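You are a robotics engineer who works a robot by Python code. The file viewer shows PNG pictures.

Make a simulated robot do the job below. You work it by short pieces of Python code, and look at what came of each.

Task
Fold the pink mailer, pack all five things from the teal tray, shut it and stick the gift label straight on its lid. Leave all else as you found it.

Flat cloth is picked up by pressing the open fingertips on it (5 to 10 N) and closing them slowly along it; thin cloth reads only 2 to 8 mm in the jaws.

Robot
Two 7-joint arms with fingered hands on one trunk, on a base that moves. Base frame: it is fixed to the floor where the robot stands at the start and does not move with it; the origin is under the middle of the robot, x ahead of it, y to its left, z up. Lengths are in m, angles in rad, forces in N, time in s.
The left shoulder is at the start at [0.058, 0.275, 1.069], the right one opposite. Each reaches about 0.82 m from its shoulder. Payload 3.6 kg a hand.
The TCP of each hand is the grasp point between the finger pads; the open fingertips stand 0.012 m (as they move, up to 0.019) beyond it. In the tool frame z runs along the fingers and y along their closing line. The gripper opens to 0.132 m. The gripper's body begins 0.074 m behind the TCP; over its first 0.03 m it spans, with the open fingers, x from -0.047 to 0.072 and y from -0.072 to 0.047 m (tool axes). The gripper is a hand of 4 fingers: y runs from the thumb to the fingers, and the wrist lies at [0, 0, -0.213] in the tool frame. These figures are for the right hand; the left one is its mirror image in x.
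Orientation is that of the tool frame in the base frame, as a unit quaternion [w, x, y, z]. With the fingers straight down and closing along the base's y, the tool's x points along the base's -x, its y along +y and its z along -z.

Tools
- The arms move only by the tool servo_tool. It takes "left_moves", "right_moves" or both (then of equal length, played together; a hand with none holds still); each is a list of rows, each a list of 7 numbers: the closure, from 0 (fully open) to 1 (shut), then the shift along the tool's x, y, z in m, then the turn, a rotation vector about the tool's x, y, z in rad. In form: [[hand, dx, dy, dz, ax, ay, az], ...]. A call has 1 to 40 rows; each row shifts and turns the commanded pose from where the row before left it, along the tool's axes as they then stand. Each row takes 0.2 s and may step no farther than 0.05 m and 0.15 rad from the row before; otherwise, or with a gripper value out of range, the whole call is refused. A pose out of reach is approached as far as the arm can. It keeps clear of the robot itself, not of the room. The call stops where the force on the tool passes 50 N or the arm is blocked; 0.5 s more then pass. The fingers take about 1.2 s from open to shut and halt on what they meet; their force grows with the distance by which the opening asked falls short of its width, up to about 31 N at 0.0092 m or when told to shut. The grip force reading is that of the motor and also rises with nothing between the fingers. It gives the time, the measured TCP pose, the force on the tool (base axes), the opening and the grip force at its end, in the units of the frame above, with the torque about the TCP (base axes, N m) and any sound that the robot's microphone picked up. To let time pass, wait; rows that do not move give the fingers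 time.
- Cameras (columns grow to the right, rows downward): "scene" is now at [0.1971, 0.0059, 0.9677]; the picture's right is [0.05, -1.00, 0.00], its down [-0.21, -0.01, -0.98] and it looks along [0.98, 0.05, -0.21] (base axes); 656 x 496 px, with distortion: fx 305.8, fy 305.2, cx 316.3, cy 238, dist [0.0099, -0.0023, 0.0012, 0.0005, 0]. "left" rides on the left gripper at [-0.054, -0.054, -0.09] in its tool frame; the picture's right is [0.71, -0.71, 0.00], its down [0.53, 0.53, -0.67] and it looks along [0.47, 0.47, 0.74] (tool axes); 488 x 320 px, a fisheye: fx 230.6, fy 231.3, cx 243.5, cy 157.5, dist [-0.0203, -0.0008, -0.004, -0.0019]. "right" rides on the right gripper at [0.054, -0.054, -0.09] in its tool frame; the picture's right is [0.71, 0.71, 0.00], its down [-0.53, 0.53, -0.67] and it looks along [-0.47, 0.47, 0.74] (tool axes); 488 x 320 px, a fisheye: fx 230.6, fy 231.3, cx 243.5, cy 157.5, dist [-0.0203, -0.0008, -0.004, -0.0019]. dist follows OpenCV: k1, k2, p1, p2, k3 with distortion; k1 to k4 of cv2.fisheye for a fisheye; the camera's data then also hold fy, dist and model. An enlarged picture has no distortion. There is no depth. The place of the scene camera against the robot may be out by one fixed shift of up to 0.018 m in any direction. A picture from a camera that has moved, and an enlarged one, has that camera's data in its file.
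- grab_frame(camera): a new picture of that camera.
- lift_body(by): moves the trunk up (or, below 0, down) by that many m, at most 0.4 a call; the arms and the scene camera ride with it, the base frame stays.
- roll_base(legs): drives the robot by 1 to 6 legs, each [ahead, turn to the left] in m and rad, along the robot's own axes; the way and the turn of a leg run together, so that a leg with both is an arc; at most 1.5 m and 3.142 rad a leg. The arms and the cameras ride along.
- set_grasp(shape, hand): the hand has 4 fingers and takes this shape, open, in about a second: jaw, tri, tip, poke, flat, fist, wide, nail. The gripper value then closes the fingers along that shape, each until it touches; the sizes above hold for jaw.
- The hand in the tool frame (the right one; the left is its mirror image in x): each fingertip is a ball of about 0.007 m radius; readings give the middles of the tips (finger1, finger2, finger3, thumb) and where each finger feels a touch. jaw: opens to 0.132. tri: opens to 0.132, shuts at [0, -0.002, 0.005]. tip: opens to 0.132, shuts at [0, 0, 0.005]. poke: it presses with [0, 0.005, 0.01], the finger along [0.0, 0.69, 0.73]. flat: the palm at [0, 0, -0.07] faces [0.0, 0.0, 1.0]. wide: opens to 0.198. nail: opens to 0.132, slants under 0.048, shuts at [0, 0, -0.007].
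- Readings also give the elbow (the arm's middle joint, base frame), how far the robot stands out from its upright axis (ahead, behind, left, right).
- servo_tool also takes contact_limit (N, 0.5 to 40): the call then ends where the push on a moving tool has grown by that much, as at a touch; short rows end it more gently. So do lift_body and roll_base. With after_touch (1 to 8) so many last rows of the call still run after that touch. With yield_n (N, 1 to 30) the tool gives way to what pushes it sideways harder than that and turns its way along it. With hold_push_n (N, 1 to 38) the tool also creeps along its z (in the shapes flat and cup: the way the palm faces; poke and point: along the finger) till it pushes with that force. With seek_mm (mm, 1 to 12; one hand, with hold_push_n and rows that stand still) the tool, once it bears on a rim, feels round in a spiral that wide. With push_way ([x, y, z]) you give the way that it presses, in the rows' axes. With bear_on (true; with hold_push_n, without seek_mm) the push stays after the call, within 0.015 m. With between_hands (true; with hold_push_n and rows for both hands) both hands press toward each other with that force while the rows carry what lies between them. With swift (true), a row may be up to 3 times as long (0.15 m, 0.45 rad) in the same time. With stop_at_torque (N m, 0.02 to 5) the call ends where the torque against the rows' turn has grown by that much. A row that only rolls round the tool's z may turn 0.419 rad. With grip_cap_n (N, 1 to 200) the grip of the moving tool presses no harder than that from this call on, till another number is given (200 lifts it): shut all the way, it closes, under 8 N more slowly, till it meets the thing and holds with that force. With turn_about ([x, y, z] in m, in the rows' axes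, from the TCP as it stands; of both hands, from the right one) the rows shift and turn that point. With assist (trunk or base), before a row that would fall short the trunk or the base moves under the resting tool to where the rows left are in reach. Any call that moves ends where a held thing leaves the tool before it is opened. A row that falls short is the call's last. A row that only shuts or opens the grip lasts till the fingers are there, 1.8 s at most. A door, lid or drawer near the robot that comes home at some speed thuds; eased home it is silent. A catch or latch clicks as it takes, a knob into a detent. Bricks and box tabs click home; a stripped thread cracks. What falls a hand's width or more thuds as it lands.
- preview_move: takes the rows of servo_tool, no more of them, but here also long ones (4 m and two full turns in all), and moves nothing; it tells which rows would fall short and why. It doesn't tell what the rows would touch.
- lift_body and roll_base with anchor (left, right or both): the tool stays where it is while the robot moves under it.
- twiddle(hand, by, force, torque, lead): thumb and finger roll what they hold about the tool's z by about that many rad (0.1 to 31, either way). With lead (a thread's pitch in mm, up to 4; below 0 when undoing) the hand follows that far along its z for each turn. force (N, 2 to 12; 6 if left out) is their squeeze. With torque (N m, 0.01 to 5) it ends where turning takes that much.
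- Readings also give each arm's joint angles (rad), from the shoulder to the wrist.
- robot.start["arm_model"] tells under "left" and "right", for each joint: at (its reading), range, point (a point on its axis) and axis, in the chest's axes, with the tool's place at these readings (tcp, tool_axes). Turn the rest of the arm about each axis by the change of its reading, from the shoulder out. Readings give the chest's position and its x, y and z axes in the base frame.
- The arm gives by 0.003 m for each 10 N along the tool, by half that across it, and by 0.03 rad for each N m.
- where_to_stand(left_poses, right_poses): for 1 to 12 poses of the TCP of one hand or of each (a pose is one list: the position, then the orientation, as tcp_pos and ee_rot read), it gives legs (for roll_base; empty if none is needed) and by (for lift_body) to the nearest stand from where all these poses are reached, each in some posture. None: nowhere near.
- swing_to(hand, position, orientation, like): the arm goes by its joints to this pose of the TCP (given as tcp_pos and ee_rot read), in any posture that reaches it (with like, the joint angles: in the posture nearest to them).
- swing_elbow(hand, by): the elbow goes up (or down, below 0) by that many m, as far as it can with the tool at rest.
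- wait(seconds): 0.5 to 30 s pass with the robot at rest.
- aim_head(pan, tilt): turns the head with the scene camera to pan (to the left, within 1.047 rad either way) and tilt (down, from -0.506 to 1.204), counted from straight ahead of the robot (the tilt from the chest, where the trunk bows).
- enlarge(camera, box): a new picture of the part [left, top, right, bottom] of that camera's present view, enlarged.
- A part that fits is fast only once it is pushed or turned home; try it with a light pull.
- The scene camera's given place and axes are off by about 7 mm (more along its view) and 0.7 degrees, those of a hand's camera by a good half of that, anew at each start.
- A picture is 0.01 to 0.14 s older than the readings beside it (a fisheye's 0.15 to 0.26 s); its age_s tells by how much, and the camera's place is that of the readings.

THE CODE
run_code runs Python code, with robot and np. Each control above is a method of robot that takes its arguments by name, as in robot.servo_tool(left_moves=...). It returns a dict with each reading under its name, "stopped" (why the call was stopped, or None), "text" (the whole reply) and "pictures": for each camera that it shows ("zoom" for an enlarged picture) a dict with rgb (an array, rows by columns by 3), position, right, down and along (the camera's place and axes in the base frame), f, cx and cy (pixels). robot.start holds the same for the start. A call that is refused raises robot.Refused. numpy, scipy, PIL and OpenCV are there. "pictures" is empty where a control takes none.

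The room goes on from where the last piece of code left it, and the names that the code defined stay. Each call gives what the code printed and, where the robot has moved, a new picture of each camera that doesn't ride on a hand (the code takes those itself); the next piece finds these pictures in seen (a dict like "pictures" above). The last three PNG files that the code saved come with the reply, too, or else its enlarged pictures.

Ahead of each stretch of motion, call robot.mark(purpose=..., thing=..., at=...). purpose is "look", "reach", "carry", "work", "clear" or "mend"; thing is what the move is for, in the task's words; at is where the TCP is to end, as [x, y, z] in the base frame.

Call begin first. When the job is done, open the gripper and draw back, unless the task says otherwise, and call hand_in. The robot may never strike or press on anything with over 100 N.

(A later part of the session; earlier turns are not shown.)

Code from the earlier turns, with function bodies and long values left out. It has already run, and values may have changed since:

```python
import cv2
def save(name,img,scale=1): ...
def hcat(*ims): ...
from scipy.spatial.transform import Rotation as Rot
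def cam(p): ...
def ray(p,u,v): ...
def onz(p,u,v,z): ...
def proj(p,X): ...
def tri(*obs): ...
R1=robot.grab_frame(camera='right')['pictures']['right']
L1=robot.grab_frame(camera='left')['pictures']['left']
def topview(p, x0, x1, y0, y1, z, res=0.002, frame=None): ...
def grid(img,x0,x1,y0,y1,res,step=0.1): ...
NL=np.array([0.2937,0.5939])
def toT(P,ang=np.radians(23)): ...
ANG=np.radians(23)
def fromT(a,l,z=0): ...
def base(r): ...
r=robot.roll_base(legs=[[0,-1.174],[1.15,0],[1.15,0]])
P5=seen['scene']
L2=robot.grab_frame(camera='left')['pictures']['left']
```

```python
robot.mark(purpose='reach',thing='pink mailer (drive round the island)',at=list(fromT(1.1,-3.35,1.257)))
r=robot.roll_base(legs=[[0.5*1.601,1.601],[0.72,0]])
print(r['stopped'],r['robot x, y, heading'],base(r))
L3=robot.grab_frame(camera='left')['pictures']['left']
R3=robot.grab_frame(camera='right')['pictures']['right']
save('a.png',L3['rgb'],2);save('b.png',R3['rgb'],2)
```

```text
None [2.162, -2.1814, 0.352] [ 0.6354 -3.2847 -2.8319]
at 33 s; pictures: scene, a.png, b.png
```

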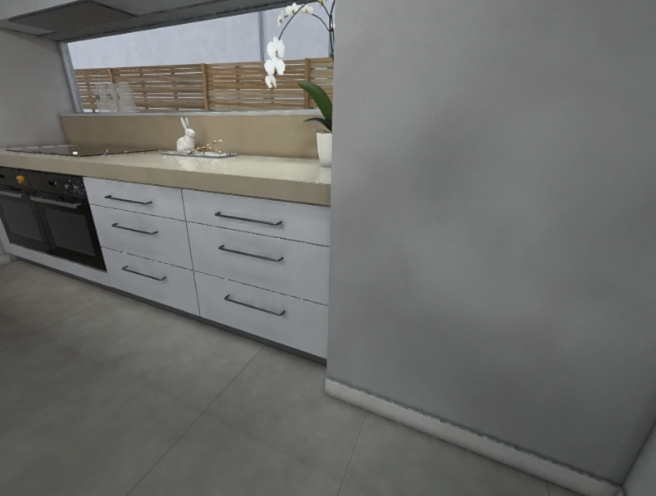

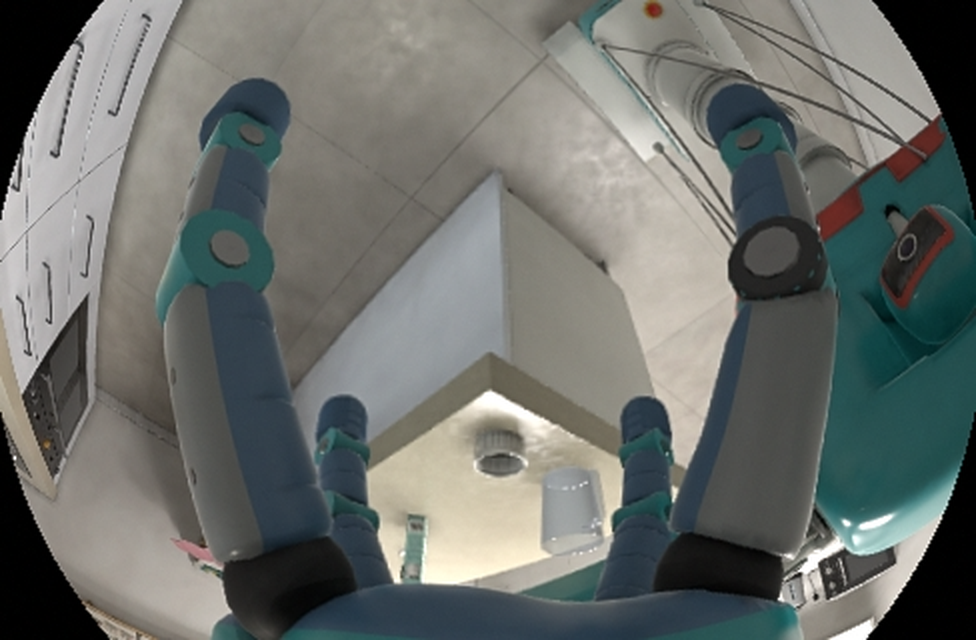

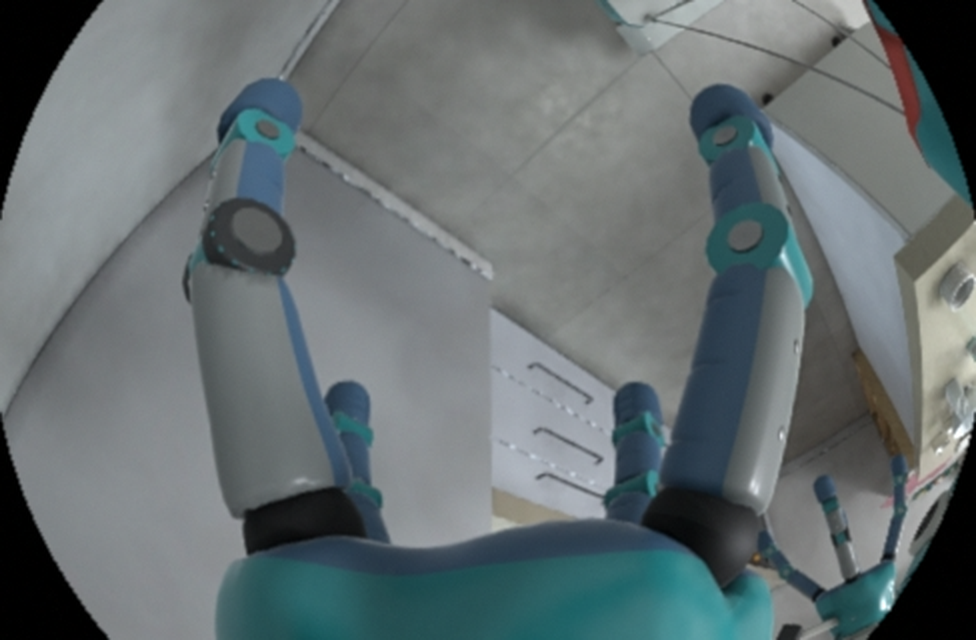

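```python
P6=seen['scene']
for n,(u,v,z) in dict(corner=(623,488,0.07),pier=(326,393,0),cab=(326,368,0.0),cab2=(108,288,0.0),end=(8,262,0),ctop=(331,184,0.905)).items():
    X=onz(P6,u,v,z); print(n,X,toT(X))
for n,(u,v,z) in dict(top=(490,390,0.905),top2=(372,470,0.905),top3=(615,455,0.905),wallend=(98,392,0.05),wallend2=(178,435,0.05)).items():
    X=onz(L3,u/2,v/2,z); print(n,X,toT(X))
```

```text
corner [ 3.424  -2.2134  0.07  ] [ 1.7845 -3.8072  0.07  ]
pier [ 3.0258 -1.3214  0.    ] [ 1.7665 -2.8306  0.    ]
cab [ 3.1259 -1.2136  0.    ] [ 1.9008 -2.7704  0.    ]
cab2 [2.4701 0.3969 0.    ] [ 1.9264 -1.0317  0.    ]
end [1.907  1.4935 0.    ] [1.8365 0.1977 0.    ]
ctop [ 3.0915 -1.2633  0.905 ] [ 1.8497 -2.8027  0.905 ]
top [ 2.0533 -1.6273  0.905 ] [ 0.7518 -2.7322  0.905 ]
top2 [ 1.9134 -1.3083  0.905 ] [ 0.7477 -2.3839  0.905 ]
top3 [ 1.7688 -1.7564  0.905 ] [ 0.4395 -2.7399  0.905 ]
wallend [1.9477 1.2534 0.05  ] [ 1.7802 -0.0392  0.05  ]
wallend2 [1.3814 0.9051 0.05  ] [ 1.1228 -0.1385  0.05  ]
at 33 s; pictures: none, as the robot has not moved
```

```python
robot.mark(purpose='reach',thing='pink mailer (drive round the island)',at=list(fromT(1.4,-1.15,1.257)))
r=robot.roll_base(legs=[[0.52*1.55,1.55],[1.15,0]])
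print(r['stopped'],r['robot x, y, heading'],base(r))
L4=robot.grab_frame(camera='left')['pictures']['left']
R4=robot.grab_frame(camera='right')['pictures']['right']
save('a.png',L4['rgb'],2);save('b.png',R4['rgb'],2)
```

```text
None [2.111, -0.4448, 1.885] [ 1.267  -1.6662 85.0025]
at 43 s; pictures: scene, a.png, b.png
```

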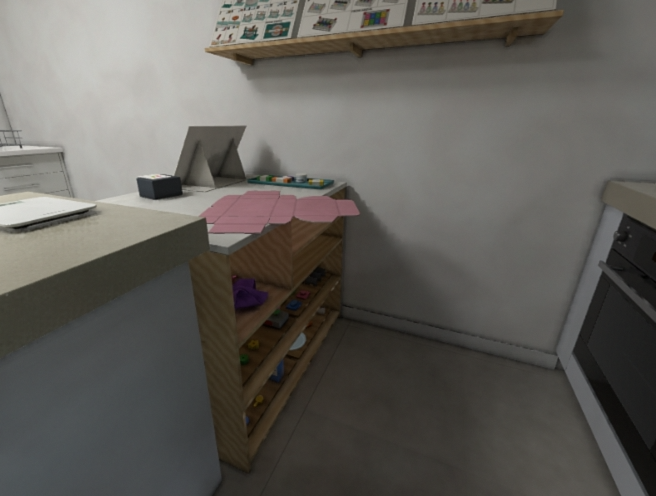

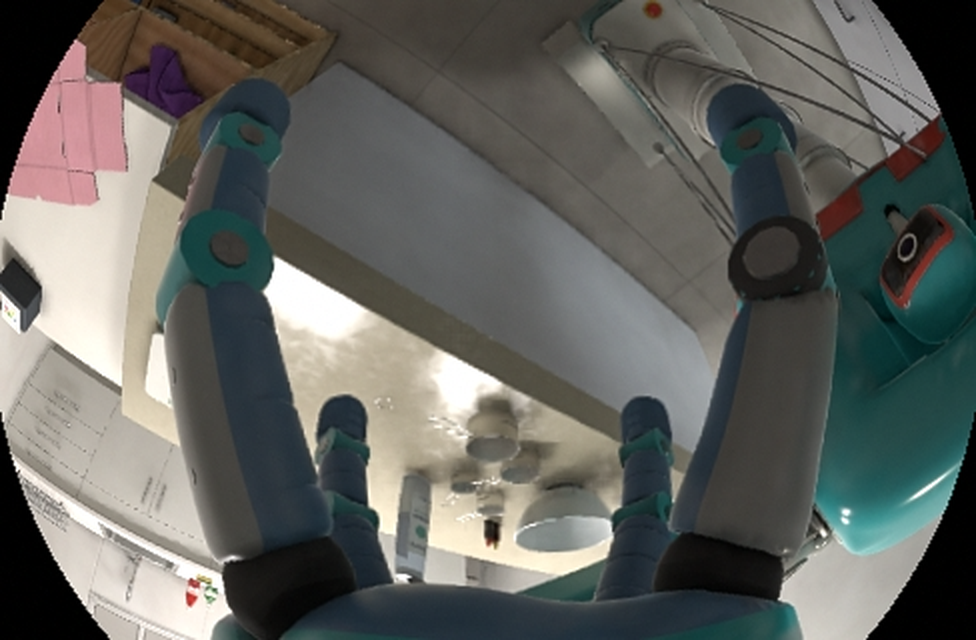

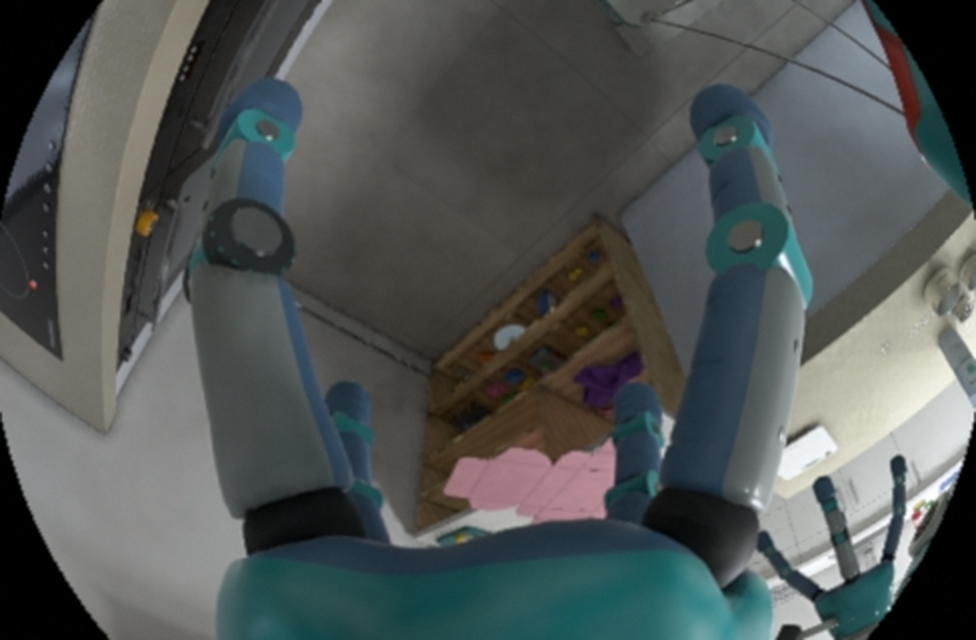

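```python
P7=seen['scene']
Z7=robot.enlarge(camera='scene',box=[170,130,380,280])['pictures']['zoom']
for n,(u,v,z) in dict(tc1=(229,247,0.828),tc2=(347,182,0.828),tbot1=(249,472,0),tbot2=(341,318,0),wall=(555,368,0),wall2=(400,329,0),shelf1=(205,48,1.46),shelf2=(563,9,1.46),lid=(360,214,0.828),lid2=(355,200,0.828)).items():
    X=onz(P7,u,v,z); print(n,X,toT(X))
fT=lambda pts: np.c_[NL[0]+pts[:,0]*np.cos(ANG)-pts[:,1]*np.sin(ANG),NL[1]+pts[:,0]*np.sin(ANG)+pts[:,1]*np.cos(ANG),pts[:,2]]
ims=[grid(topview(p,0,1.1,-1.1,0.1,0.83,0.002,fT),0,1.1,-1.1,0.1,0.002,0.1) for p in (Z7,R4,R1)]
save('a.png',Z7['rgb'],1.5);save('c.png',hcat(*ims))
```

```text
tc1 [1.356  0.0313 0.828 ] [ 0.7581 -0.933   0.828 ]
tc2 [0.948  0.9332 0.828 ] [0.7348 0.0567 0.828 ]
tbot1 [1.3344 0.0296 0.    ] [ 0.7375 -0.9261  0.    ]
tbot2 [0.9557 0.9116 0.    ] [0.7335 0.0338 0.    ]
wall [1.9398 1.3617 0.    ] [1.8152 0.0636 0.    ]
wall2 [1.262  1.0795 0.    ] [1.081  0.0686 0.    ]
shelf1 [0.3868 0.4985 1.46  ] [ 0.0484 -0.1241  1.46  ]
shelf2 [1.687  1.1114 1.46  ] [ 1.4848 -0.0681  1.46  ]
lid [1.3878 0.4953 0.828 ] [ 0.9686 -0.5182  0.828 ]
lid2 [1.2439 0.6424 0.828 ] [ 0.8936 -0.3267  0.828 ]
at 43 s; pictures: a.png, c.png
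```

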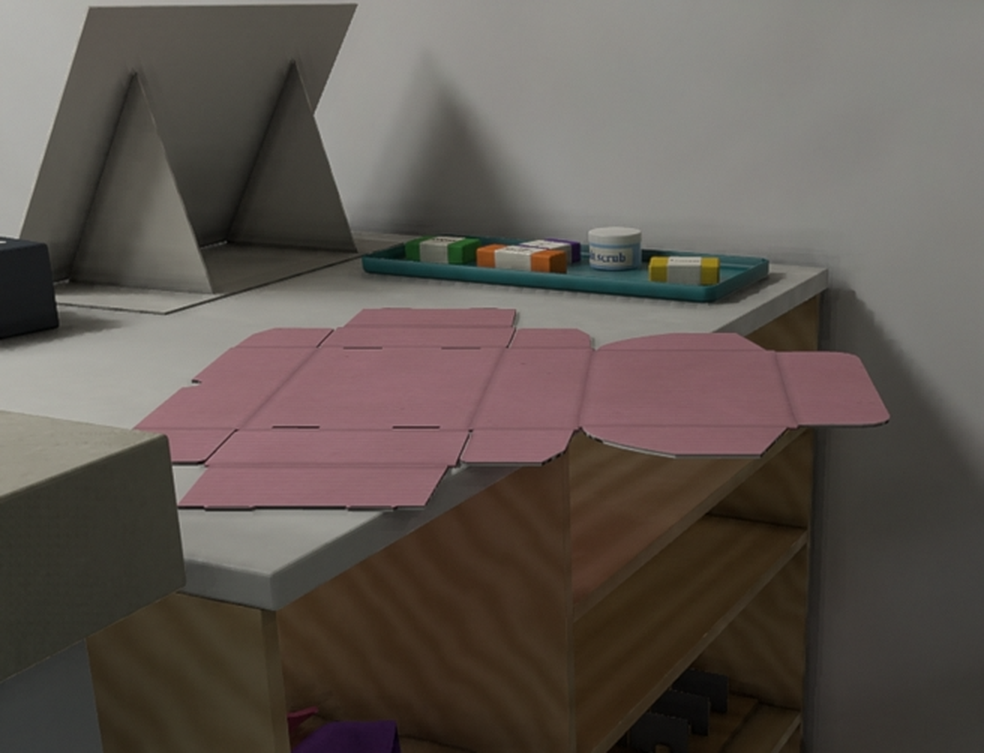

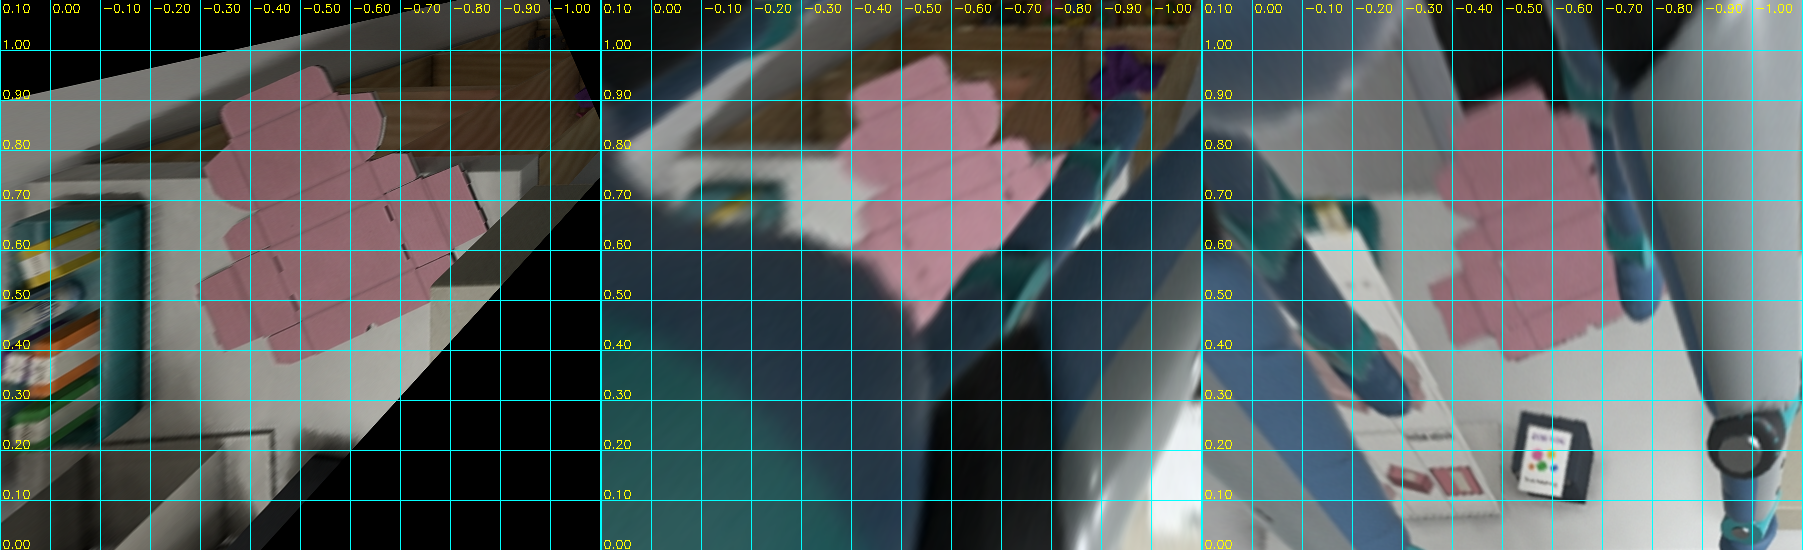

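```python
TH=ANG+np.pi
OW=fromT(0.75,-0.57,0)
RW=Rot.from_euler('z',TH).as_matrix()
def W2B(p): return np.asarray(p,float)@RW.T+OW
def B2W(p): return (np.asarray(p,float)-OW)@RW
def q2R(q): return Rot.from_quat([q[1],q[2],q[3],q[0]]).as_matrix()
def R2q(R): x,y,z,w=Rot.from_matrix(R).as_quat(); return [float(w),float(x),float(y),float(z)]
S={'r':r}; G={'left':0.0,'right':0.0}
def upd(r): S['r']=r; return r
def pose(h):
    r=S['r']; return B2W(r[h+'_tcp_pos']), RW.T@q2R(r[h+'_ee_rot'])
def Rz(d): return Rot.from_euler('z',d,degrees=True).as_matrix()
def Ry(d): return Rot.from_euler('y',d,degrees=True).as_matrix()
def Rx(d): return Rot.from_euler('x',d,degrees=True).as_matrix()
DOWN=np.diag([-1.,1,-1])
def Rd(yaw): return Rz(yaw)@DOWN     # fingers down, tool y at yaw from W's +y
def rows_for(p0,R0,g0,wps,ds=0.04,da=0.14):
    rows=[];p,R,g=np.array(p0),np.array(R0),g0
    for w in wps:
        p1=np.array(w[0],float); R1_=w[1] if len(w)>1 and w[1] is not None else R
        g1=w[2] if len(w)>2 and w[2] is not None else g
        rv=Rot.from_matrix(R.T@R1_).as_rotvec()
        n=max(1,int(np.ceil(np.linalg.norm(p1-p)/ds-1e-9)),int(np.ceil(np.linalg.norm(rv)/da-1e-9)),w[3] if len(w)>3 else 1)
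        dp=(p1-p)/n; dR=Rot.from_rotvec(rv/n).as_matrix()
        for i in range(n):
            rows.append([float(g+(g1-g)*(i+1)/n),*map(float,R.T@dp),*map(float,rv/n)]); R=R@dR
        p,R,g=p1,R1_,g1
    return rows
def mkrows(left,right,ds,da):
    out={}
    for h,w in (('left',left),('right',right)):
        if w: out[h]=rows_for(*pose(h),G[h],w,ds,da)
    n=max(len(v) for v in out.values())
    for h,v in out.items():
        while len(v)<n: v.append([v[-1][0],0,0,0,0,0,0])
    return out
def show(r=None,hands=('left','right')):
    r=r or S['r']
    print('t',r['time'],'stopped:',r['stopped'])
    for h in hands:
        p,R=pose(h)
        print(h,'p',p,'z',R[:,2].round(2),'y',R[:,1].round(2),'F',(np.array(r[h+'_ft_force'])@RW).round(1),'gap',r[h+'_finger_gap'],'gf',r[h+'_finger_force'],'elb',B2W(r[h+'_elbow']).round(2),'q',np.round(r[h+'_joint angles'],2))
    known=('time','left_','right_','trunk travel','robot x','stands out','chest','head pan')
    for ln in r['text'].split('\n'):
        if ln and (not ln.startswith(known) or 'touch' in ln): print('  >',ln)
def move(left=None,right=None,ds=0.04,da=0.14,quiet=False,**kw):
    out=mkrows(left,right,ds,da); n=len(next(iter(out.values())))
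    for i in range(0,n,40):
        r=upd(robot.servo_tool(**{h+'_moves':v[i:i+40] for h,v in out.items()},**kw))
        for h,v in out.items(): G[h]=v[min(i+40,n)-1][0]
        if r['stopped']: break
    if not quiet: show(r,tuple(out))
    return r
def prev(left=None,right=None,ds=0.04,da=0.14):
    out=mkrows(left,right,ds,da); n=len(next(iter(out.values())))
    if n>40: out=mkrows(left,right,0.3,1.0)
    r=robot.preview_move(**{h+'_moves':v for h,v in out.items()})
    print(n,'rows:',r['text'] if 'text' in r else r); return r
def mark(purpose,thing,at): robot.mark(purpose=purpose,thing=thing,at=[float(x) for x in W2B(at)])
def baseW():
    x,y,h=S['r']['robot x, y, heading']; p=B2W([x,y,0]); return p[0],p[1],(np.degrees(h-TH)+180)%360-180
show(); print(baseW())
bx,by,bh=baseW()
Rb=Rz(bh); ob=np.array([bx,by,0])
Lw=[(ob+Rb@[0.36,0.20,1.08],Rz(bh)@Rd(135))]
Rw=[(ob+Rb@[0.36,-0.18,1.08],Rz(bh)@Rd(20))]
rr=prev(Lw,Rw); print(rr.keys())
```

```text
t 42.9 stopped: None
left p [-0.3164  0.6616  1.2456] z [ 0.  0. -1.] y [ 1.   -0.09  0.  ] F [ 0.2  0.2 -0.4] gap 0.1318 gf 0.1 elb [-0.09  0.78  1.33] q [ 1.71  1.09 -0.93  1.69 -1.18  2.01 -0.46]
right p [-0.7103  0.6549  1.2573] z [ 0.  0. -1.] y [ 1.   -0.09  0.  ] F [ 0.3 -0.3  0.5] gap 0.1319 gf 0.1 elb [-0.92  0.83  1.37] q [ 1.95  0.85 -1.23  1.4  -1.14  1.88  2.63]
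  > cut short: leg 1
(np.float64(-0.5169810470173115), np.float64(1.0962040710846068), np.float64(-94.99745561783982))
17 rows: every row is in reach
left fingertips at the last pose, as now bent (base frame): [[1.777, -0.229, 1.075], [1.875, -0.197, 1.075], [1.843, -0.099, 1.076], [1.745, -0.131, 1.075]]
right fingertips at the last pose, as now bent (base frame): [[2.215, -0.102, 1.075], [2.114, -0.09, 1.075], [2.127, 0.011, 1.075], [2.229, -0.001, 1.075]]
dict_keys(['stopped', 'text', 'every row is in reach', 'left fingertips at the last pose, as now bent (base frame)', 'right fingertips at the last pose, as now bent (base frame)', 'pictures'])
at 43 s; pictures: scene
```

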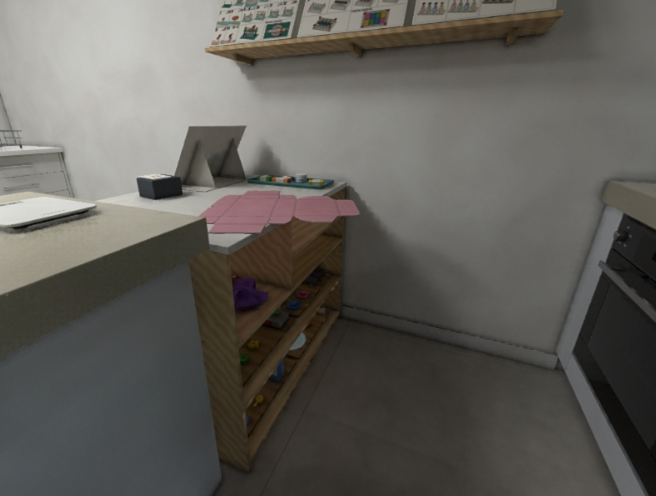

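```python
print(S['r']['text'][-400:])
Lw=[(ob+Rb@[0.38,0.20,1.10],Rz(bh)@Rd(160))]
Rw=[(ob+Rb@[0.38,-0.19,1.10],Rz(bh)@Rd(20))]
mark('reach','pink mailer',Lw[0][0])
out={'left':rows_for(*pose('left'),0,Lw),}
n=len(out['left'])
r=move([Lw[0]+(0,n)],[Rw[0]+(0,n)])
print(r['stands out'],r['chest position'])
```

```text
1.953, 0.852, -1.229, 1.396, -1.138, 1.881, 2.627]
right_elbow: [2.3778, -0.0444, 1.3699]
trunk travel left (down, up): [-0.475, 0.2]
robot x, y, heading: [2.111, -0.4448, 1.885]
stands out: [0.538, 0.259, 0.529, 0.441]
chest position: [2.111, -0.4395, 1.1986]
chest axes: [[-0.3073, 0.9515, -0.015], [-0.9516, -0.3073, 0.0], [-0.0046, 0.0143, 0.9999]]
head pan, tilt: [0.499, 0.353]
cut short: leg 1
t 47.9 stopped: None
left p [-0.3514  0.7012  1.0989] z [-0.  0. -1.] y [-0.9   0.43  0.  ] F [-0.5 -0.1 -0.1] gap 0.1318 gf 0.1 elb [-0.08  0.79  1.35] q [ 1.86  1.16 -1.53  2.08 -1.19  1.41  2.46]
right p [-0.7414  0.734   1.0991] z [ 0.  0. -1.] y [0.97 0.25 0.  ] F [-0.6 -0.6 -0.3] gap 0.1319 gf 0.0 elb [-1.    0.86  1.32] q [ 1.75  1.11 -1.38  2.06 -1.24  1.49  2.52]
  > left joints allow a turn about the tool's z of: [5.585, -0.524]
  > right joints allow a turn about the tool's z of: [0.524, -5.585]
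[0.459, 0.254, 0.535, 0.525] [2.1117, -0.4395, 1.1988]
at 48 s; pictures: scene
```

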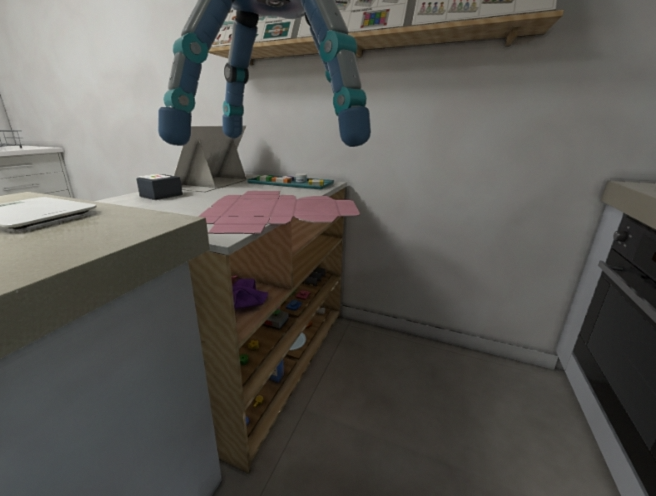

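```python
mark('reach','pink mailer',[-0.04,0.05,1.10])
r=upd(robot.roll_base(legs=[[0.862,0],[0.1727*1.658,1.658]]))
show(); print(baseW(), r['stands out'])
r=upd(robot.aim_head(pan=-0.08,tilt=0.65))
```

```text
t 59.3 stopped: stopped in leg 2: the robot was blocked (the scanner: something stands in an arm's way); the commanded pose is now the measured one
left p [-0.1428 -0.0345  1.101 ] z [ 0. -0. -1.] y [-0.88 -0.48  0.  ] F [ 0.2  0.5 -0.5] gap 0.1318 gf 0.0 elb [-0.06  0.24  1.35] q [ 1.86  1.17 -1.53  2.08 -1.2   1.42  2.46]
right p [-0.3994 -0.3276  1.0992] z [ 0.  0. -1.] y [0.36 0.93 0.  ] F [-0.1  0.3 -1.1] gap 0.1319 gf 0.1 elb [-0.66 -0.46  1.33] q [ 1.75  1.11 -1.38  2.06 -1.24  1.49  2.52]
  > stops so far: 1
  > stopped in leg 2: the robot was blocked (the scanner: something stands in an arm's way); the commanded pose is now the measured one
(np.float64(-0.5660031559488542), np.float64(0.06346042775587445), np.float64(-41.311310214081686)) [0.458, 0.258, 0.535, 0.525]
at 61 s; pictures: scene
```

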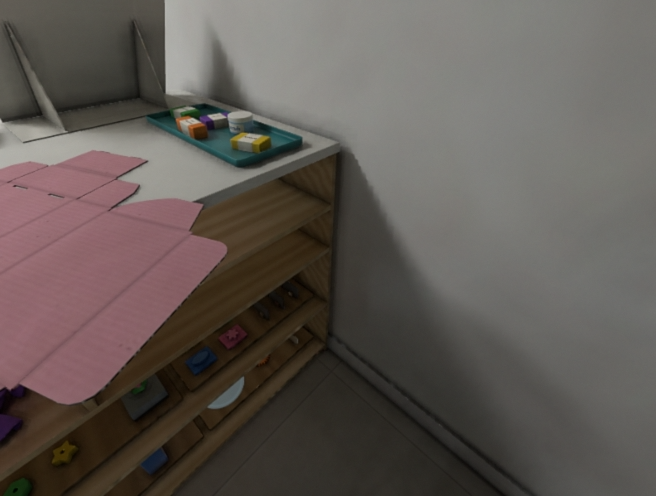

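```python
def camW(p):
    q=dict(p); q['position']=B2W(p['position'])
    for k in('right','down','along'): q[k]=np.array(p[k])@RW
    return q
P8=camW(seen['scene'])
for n,(u,v,z) in dict(tc=(341,143,0.828),tc2=(200,202,0.828),sk=(329,347,0),sk2=(500,492,0),sktop=(520,484,0.07)).items():
    print(n,onz(P8,u,v,z))
print('corner tri',tri((camW(P7),347,182),(P8,341,143)))
print('shelf',[onz(camW(P7),u,v,z) for u,v,z in [(205,48,1.435),(563,9,1.435),(510,45,1.41),(358,57,1.41)]])
R5=camW(robot.grab_frame(camera='right')['pictures']['right'])
L5=camW(robot.grab_frame(camera='left')['pictures']['left'])
save('a.png',L5['rgb'],2);save('b.png',R5['rgb'],2)
```

```text
tc [-0.0017 -0.5818  0.828 ]
tc2 [-0.0117 -0.2333  0.828 ]
sk [ 0.0218 -0.5987  0.    ]
sk2 [-0.6155 -0.5971  0.    ]
sktop [-0.6347 -0.6163  0.07  ]
corner tri (array([-0.0023, -0.5784,  0.8331]), [0.0041, 0.0041])
shelf [array([ 0.6184, -0.3501,  1.435 ]), array([-0.7167, -0.4022,  1.435 ]), array([-0.6224, -0.7114,  1.41  ]), array([ 0.0002, -0.6809,  1.41  ])]
at 61 s; pictures: a.png, b.png
```

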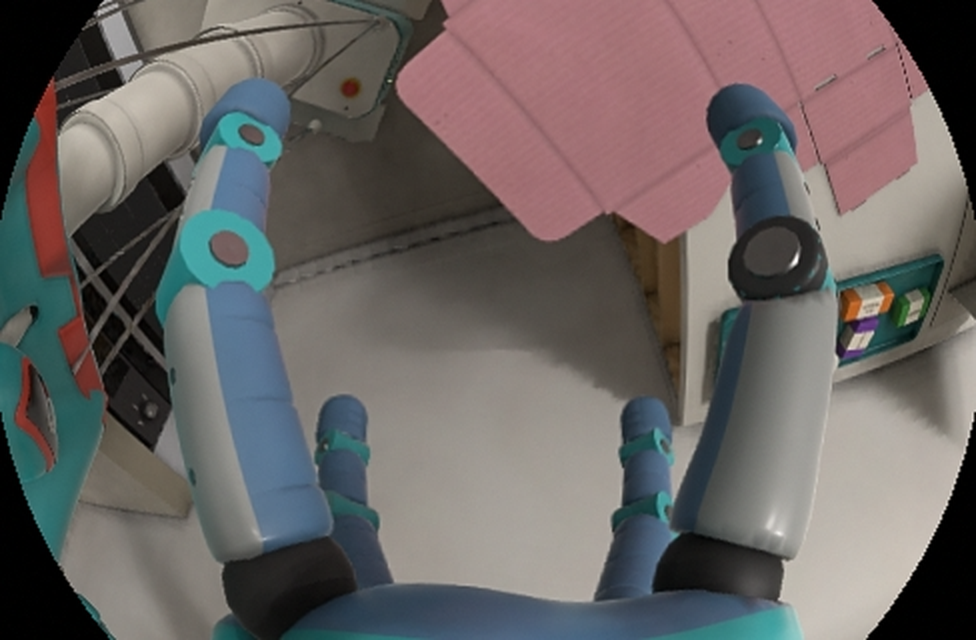

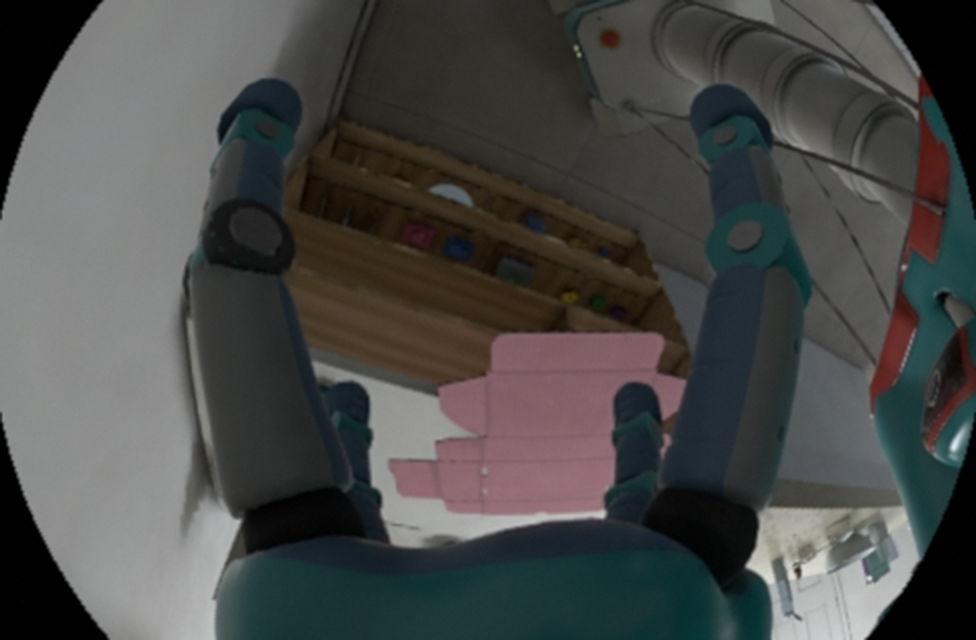

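```python
mark('reach','pink mailer',[-0.04,-0.16,1.10])
r=upd(robot.swing_elbow(hand='right',by=-0.11)); show(r,('right',)); print(r['stands out'])
if pose('right')[0][2]>1.05 and B2W(r['right_elbow'])[2]<1.27:
    r=upd(robot.roll_base(legs=[[0.2*0.721,0.721]]))
    show(); print(baseW(), r['stands out'])
```

```text
t 62.2 stopped: None
right p [-0.3988 -0.3285  1.0986] z [-0.  0. -1.] y [0.36 0.93 0.  ] F [ 0.2  0.6 -0.7] gap 0.1319 gf 0.0 elb [-0.63 -0.48  1.21] q [ 1.31  0.92 -0.79  2.05 -1.43  1.92  2.62]
  > stops so far: 1
[0.459, 0.258, 0.535, 0.52]
t 65.1 stopped: None
left p [-0.0548  0.1889  1.0996] z [ 0. -0. -1.] y [-0.34 -0.94  0.  ] F [-0.5 -0.1 -0.1] gap 0.1318 gf 0.1 elb [-0.18  0.45  1.35] q [ 1.86  1.17 -1.52  2.09 -1.2   1.42  2.46]
right p [-0.0524 -0.2022  1.0987] z [ 0.  0. -1.] y [-0.35  0.94  0.  ] F [-0.5  0.5 -0.2] gap 0.1319 gf 0.1 elb [-0.12 -0.46  1.21] q [ 1.31  0.91 -0.8   2.05 -1.43  1.92  2.62]
  > stops so far: 1
(np.float64(-0.4293368837102742), np.float64(-0.01280181737505742), np.float64(-0.16232320438484749)) [0.457, 0.261, 0.536, 0.518]
at 65 s; pictures: scene
```

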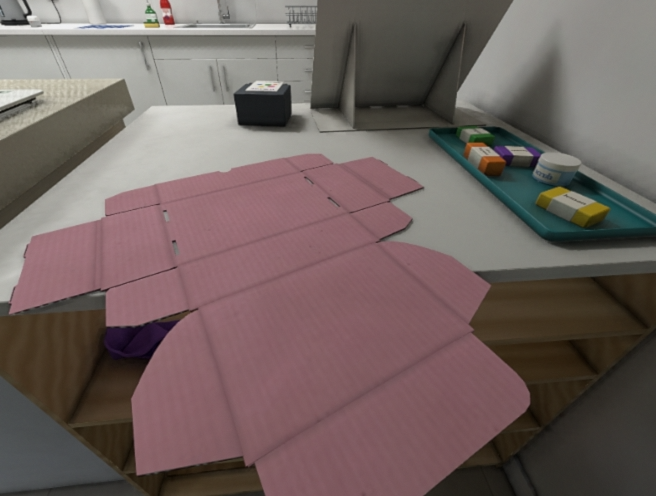

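```python
def grab(c): return camW(robot.grab_frame(camera=c)['pictures'][c])
def zoom(c,box): return camW(robot.enlarge(camera=c,box=[int(b) for b in box])['pictures']['zoom'])
P9=camW(seen['scene']); print(P9['position'])
R6=grab('right');L6=grab('left')
Za=zoom('scene',[0,170,220,336]);Zb=zoom('scene',[250,130,440,274])
ims=[grid(topview(p,-0.25,0.45,-0.35,0.35,0.83,0.00125),-0.25,0.45,-0.35,0.35,0.00125,0.1) for p in (P9,L6,R6)]
save('a.png',hcat(Za['rgb'],Zb['rgb']));save('b.png',hcat(L6['rgb'],R6['rgb']),1.6);save('c.png',hcat(*ims))
```

```text
[-0.2492 -0.0232  1.0714]
at 65 s; pictures: a.png, b.png, c.png
```

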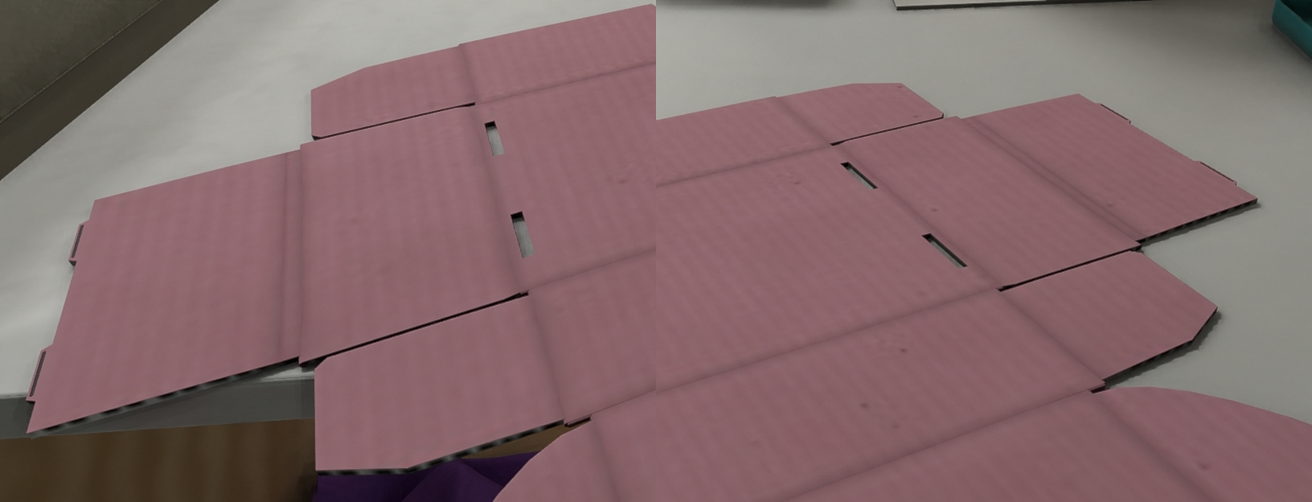

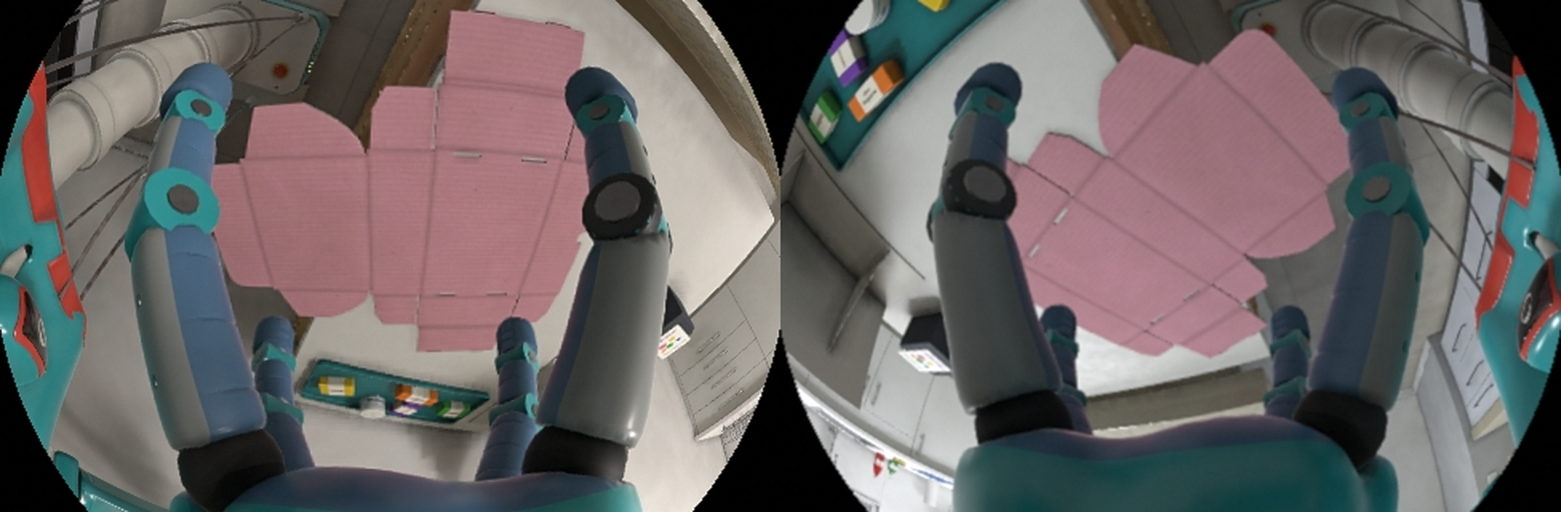

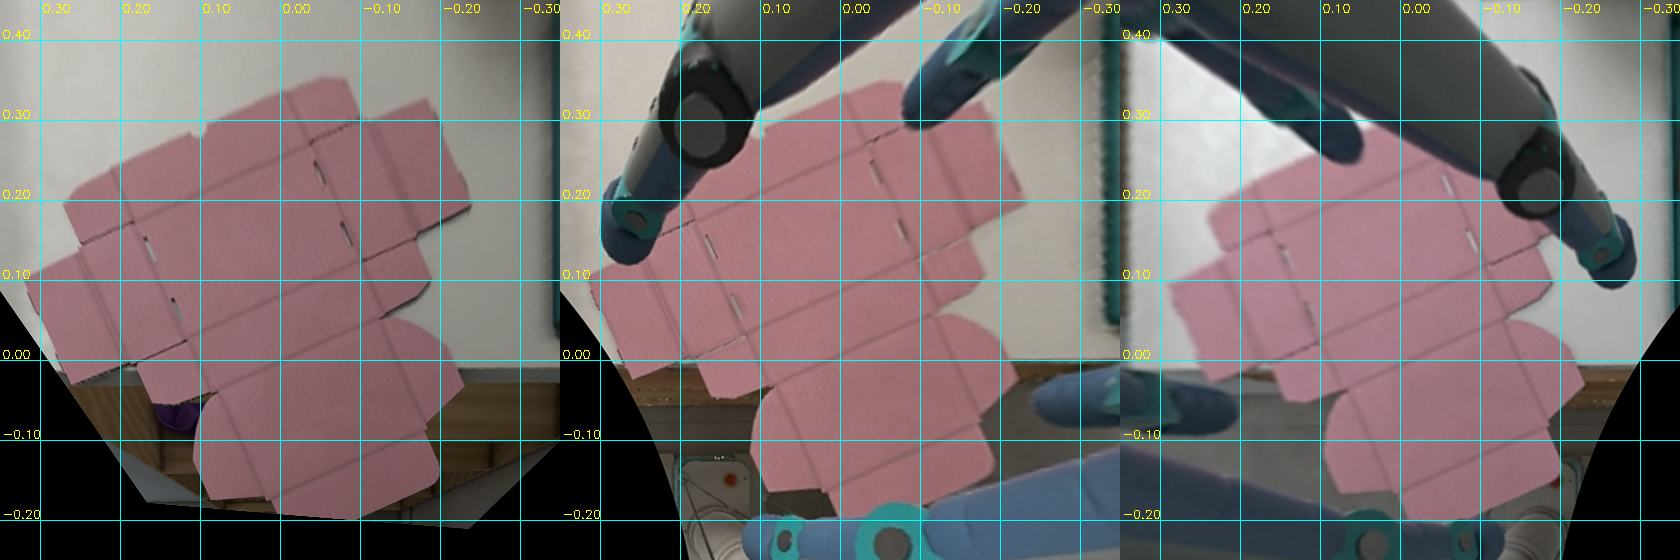

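```python
def frameB(c,ang):
    R=Rz(ang)
    return lambda pts: pts@R.T+np.array([c[0],c[1],0])
fB=frameB([0.147,0.0415],24)
def rect(p,fr,x0,x1,y0,y1,z,res=0.0006,step=0.05):
    img=topview(p,x0,x1,y0,y1,z,res,fr).copy()
    for x in np.arange(np.ceil(x0/step)*step,x1,step):
        r=int(round((x1-x)/res)); cv2.putText(img,'%.2f'%x,(2,r-2),0,0.4,(255,255,0),1)
        for y in np.arange(np.ceil(y0/step)*step,y1,step):
            c=int(round((y1-y)/res)); cv2.drawMarker(img,(c,r),(0,255,255),cv2.MARKER_CROSS,7,1)
    for y in np.arange(np.ceil(y0/step)*step,y1,step):
        c=int(round((y1-y)/res)); cv2.putText(img,'%.2f'%y,(c+2,12),0,0.4,(255,255,0),1)
    return img
save('a.png',rect(P9,fB,-0.42,0.2,-0.3,0.3,0.831))
save('b.png',rect(L6,fB,-0.42,0.2,-0.3,0.3,0.831))
```

```text
at 65 s; pictures: a.png, b.png
```

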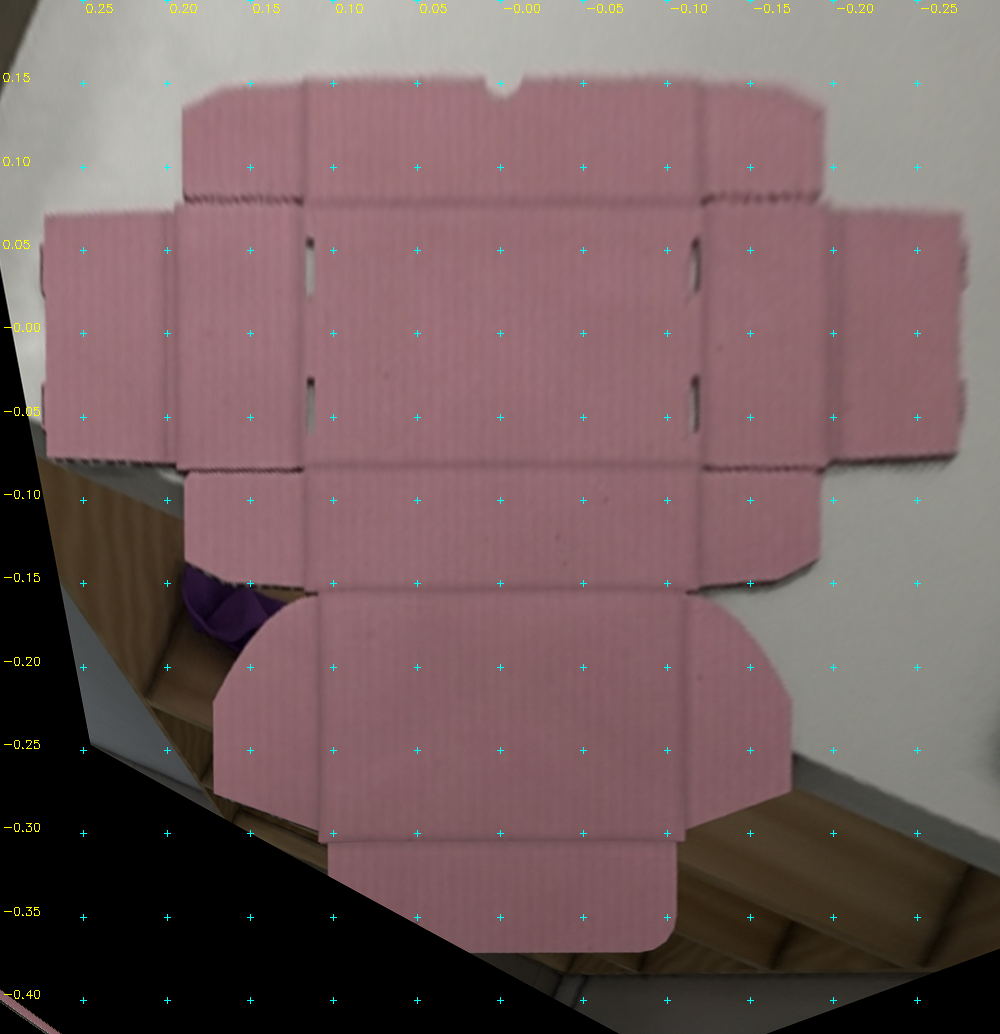

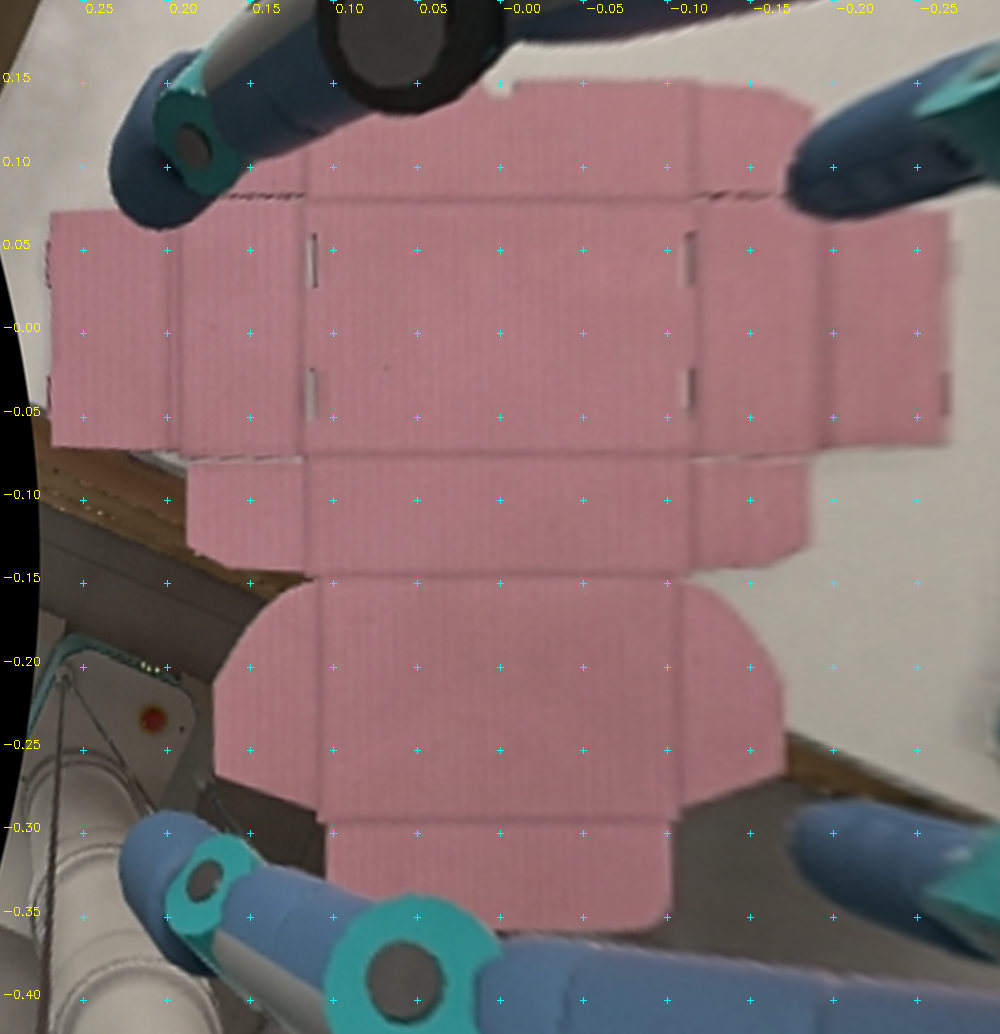

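```python
mark('reach','pink mailer lid',[-0.07,-0.2,0.81])
r=upd(robot.set_grasp(shape='poke',hand='right')); print(r['right_fingertips'],r['right_finger_gap'])
Lq=grab('left'); Rq=grab('right')
uv=proj(Lq,[pose('right')[0]+[0,0,0.04]])[0]; print(uv)
save('a.png',hcat(Lq['rgb'],Rq['rgb']),1.6)
r=upd(robot.aim_head(pan=-0.6,tilt=0.2))
```

```text
[[0.0182, 0.0003, -0.0257], [0.0004, 0.0168, -0.0261], [-0.0183, -0.0004, -0.0259], [-0.0003, 0.0046, 0.0035]] 0.0
[154.037  313.6102]
at 68 s; pictures: scene, a.png
```

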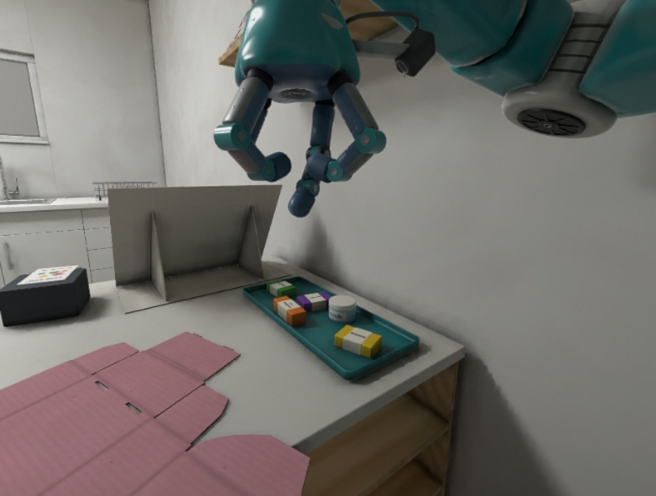

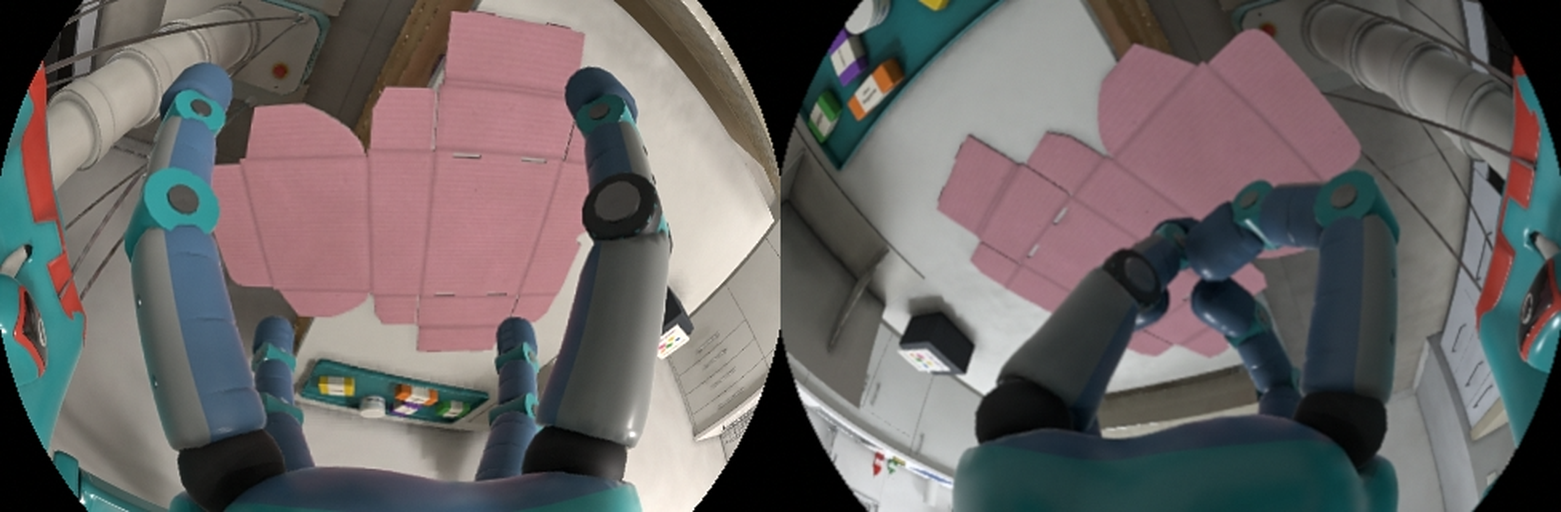

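```python
P10=camW(seen['scene'])
def tipsW(h,r=None):
    r=r or S['r']; p,R=pose(h); return p+np.array(r[h+'_fingertips'])@R.T
def mk(p,pts,col=(255,255,0),img=None,r=4):
    img=p['rgb'].copy() if img is None else img
    for u,v in proj(p,pts):
        if np.isfinite(u) and abs(u)<1e4 and abs(v)<1e4: cv2.circle(img,(int(round(u)),int(round(v))),r,col,1)
    return img
Zh=zoom('scene',[170,0,470,227])
p,R=pose('right')
save('a.png',mk(Zh,np.vstack([tipsW('right'),p+R@[0.054,-0.054,-0.09],p+R@[0,0,-0.07]])),1.5)
print(Zh['position'],tipsW('right'))
# knuckle positions in the tool frame, on the plane of each finger
def onplane(pc,u,v,p0,n):
    o,w=ray(pc,u,v); return o+w*((np.array(p0)-o)@n)/(w@n)
for nme,(u,v) in dict(f3_kn=(222,137),f3_kn_low=(224,150),f1_kn=(378,140),f1_base=(336,84),f3_base=(258,82),f1_dist=(335,172)).items():
    X=onplane(P10,u,v,p,R[:,1]); print(nme,R.T@(X-p))
```

```text
[-0.2577 -0.0816  1.123 ] [[-0.0699 -0.2079  1.1257]
 [-0.0592 -0.1835  1.1264]
 [-0.0344 -0.1953  1.1257]
 [-0.0523 -0.2012  1.0934]]
f3_kn [-0.0822  0.     -0.0579]
f3_kn_low [-0.0805 -0.     -0.0467]
f1_kn [ 0.0676  0.     -0.046 ]
f1_base [ 0.0364  0.     -0.0831]
f3_base [-0.035  -0.     -0.0957]
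f1_dist [ 0.0366  0.     -0.0268]
at 68 s; pictures: a.png
```

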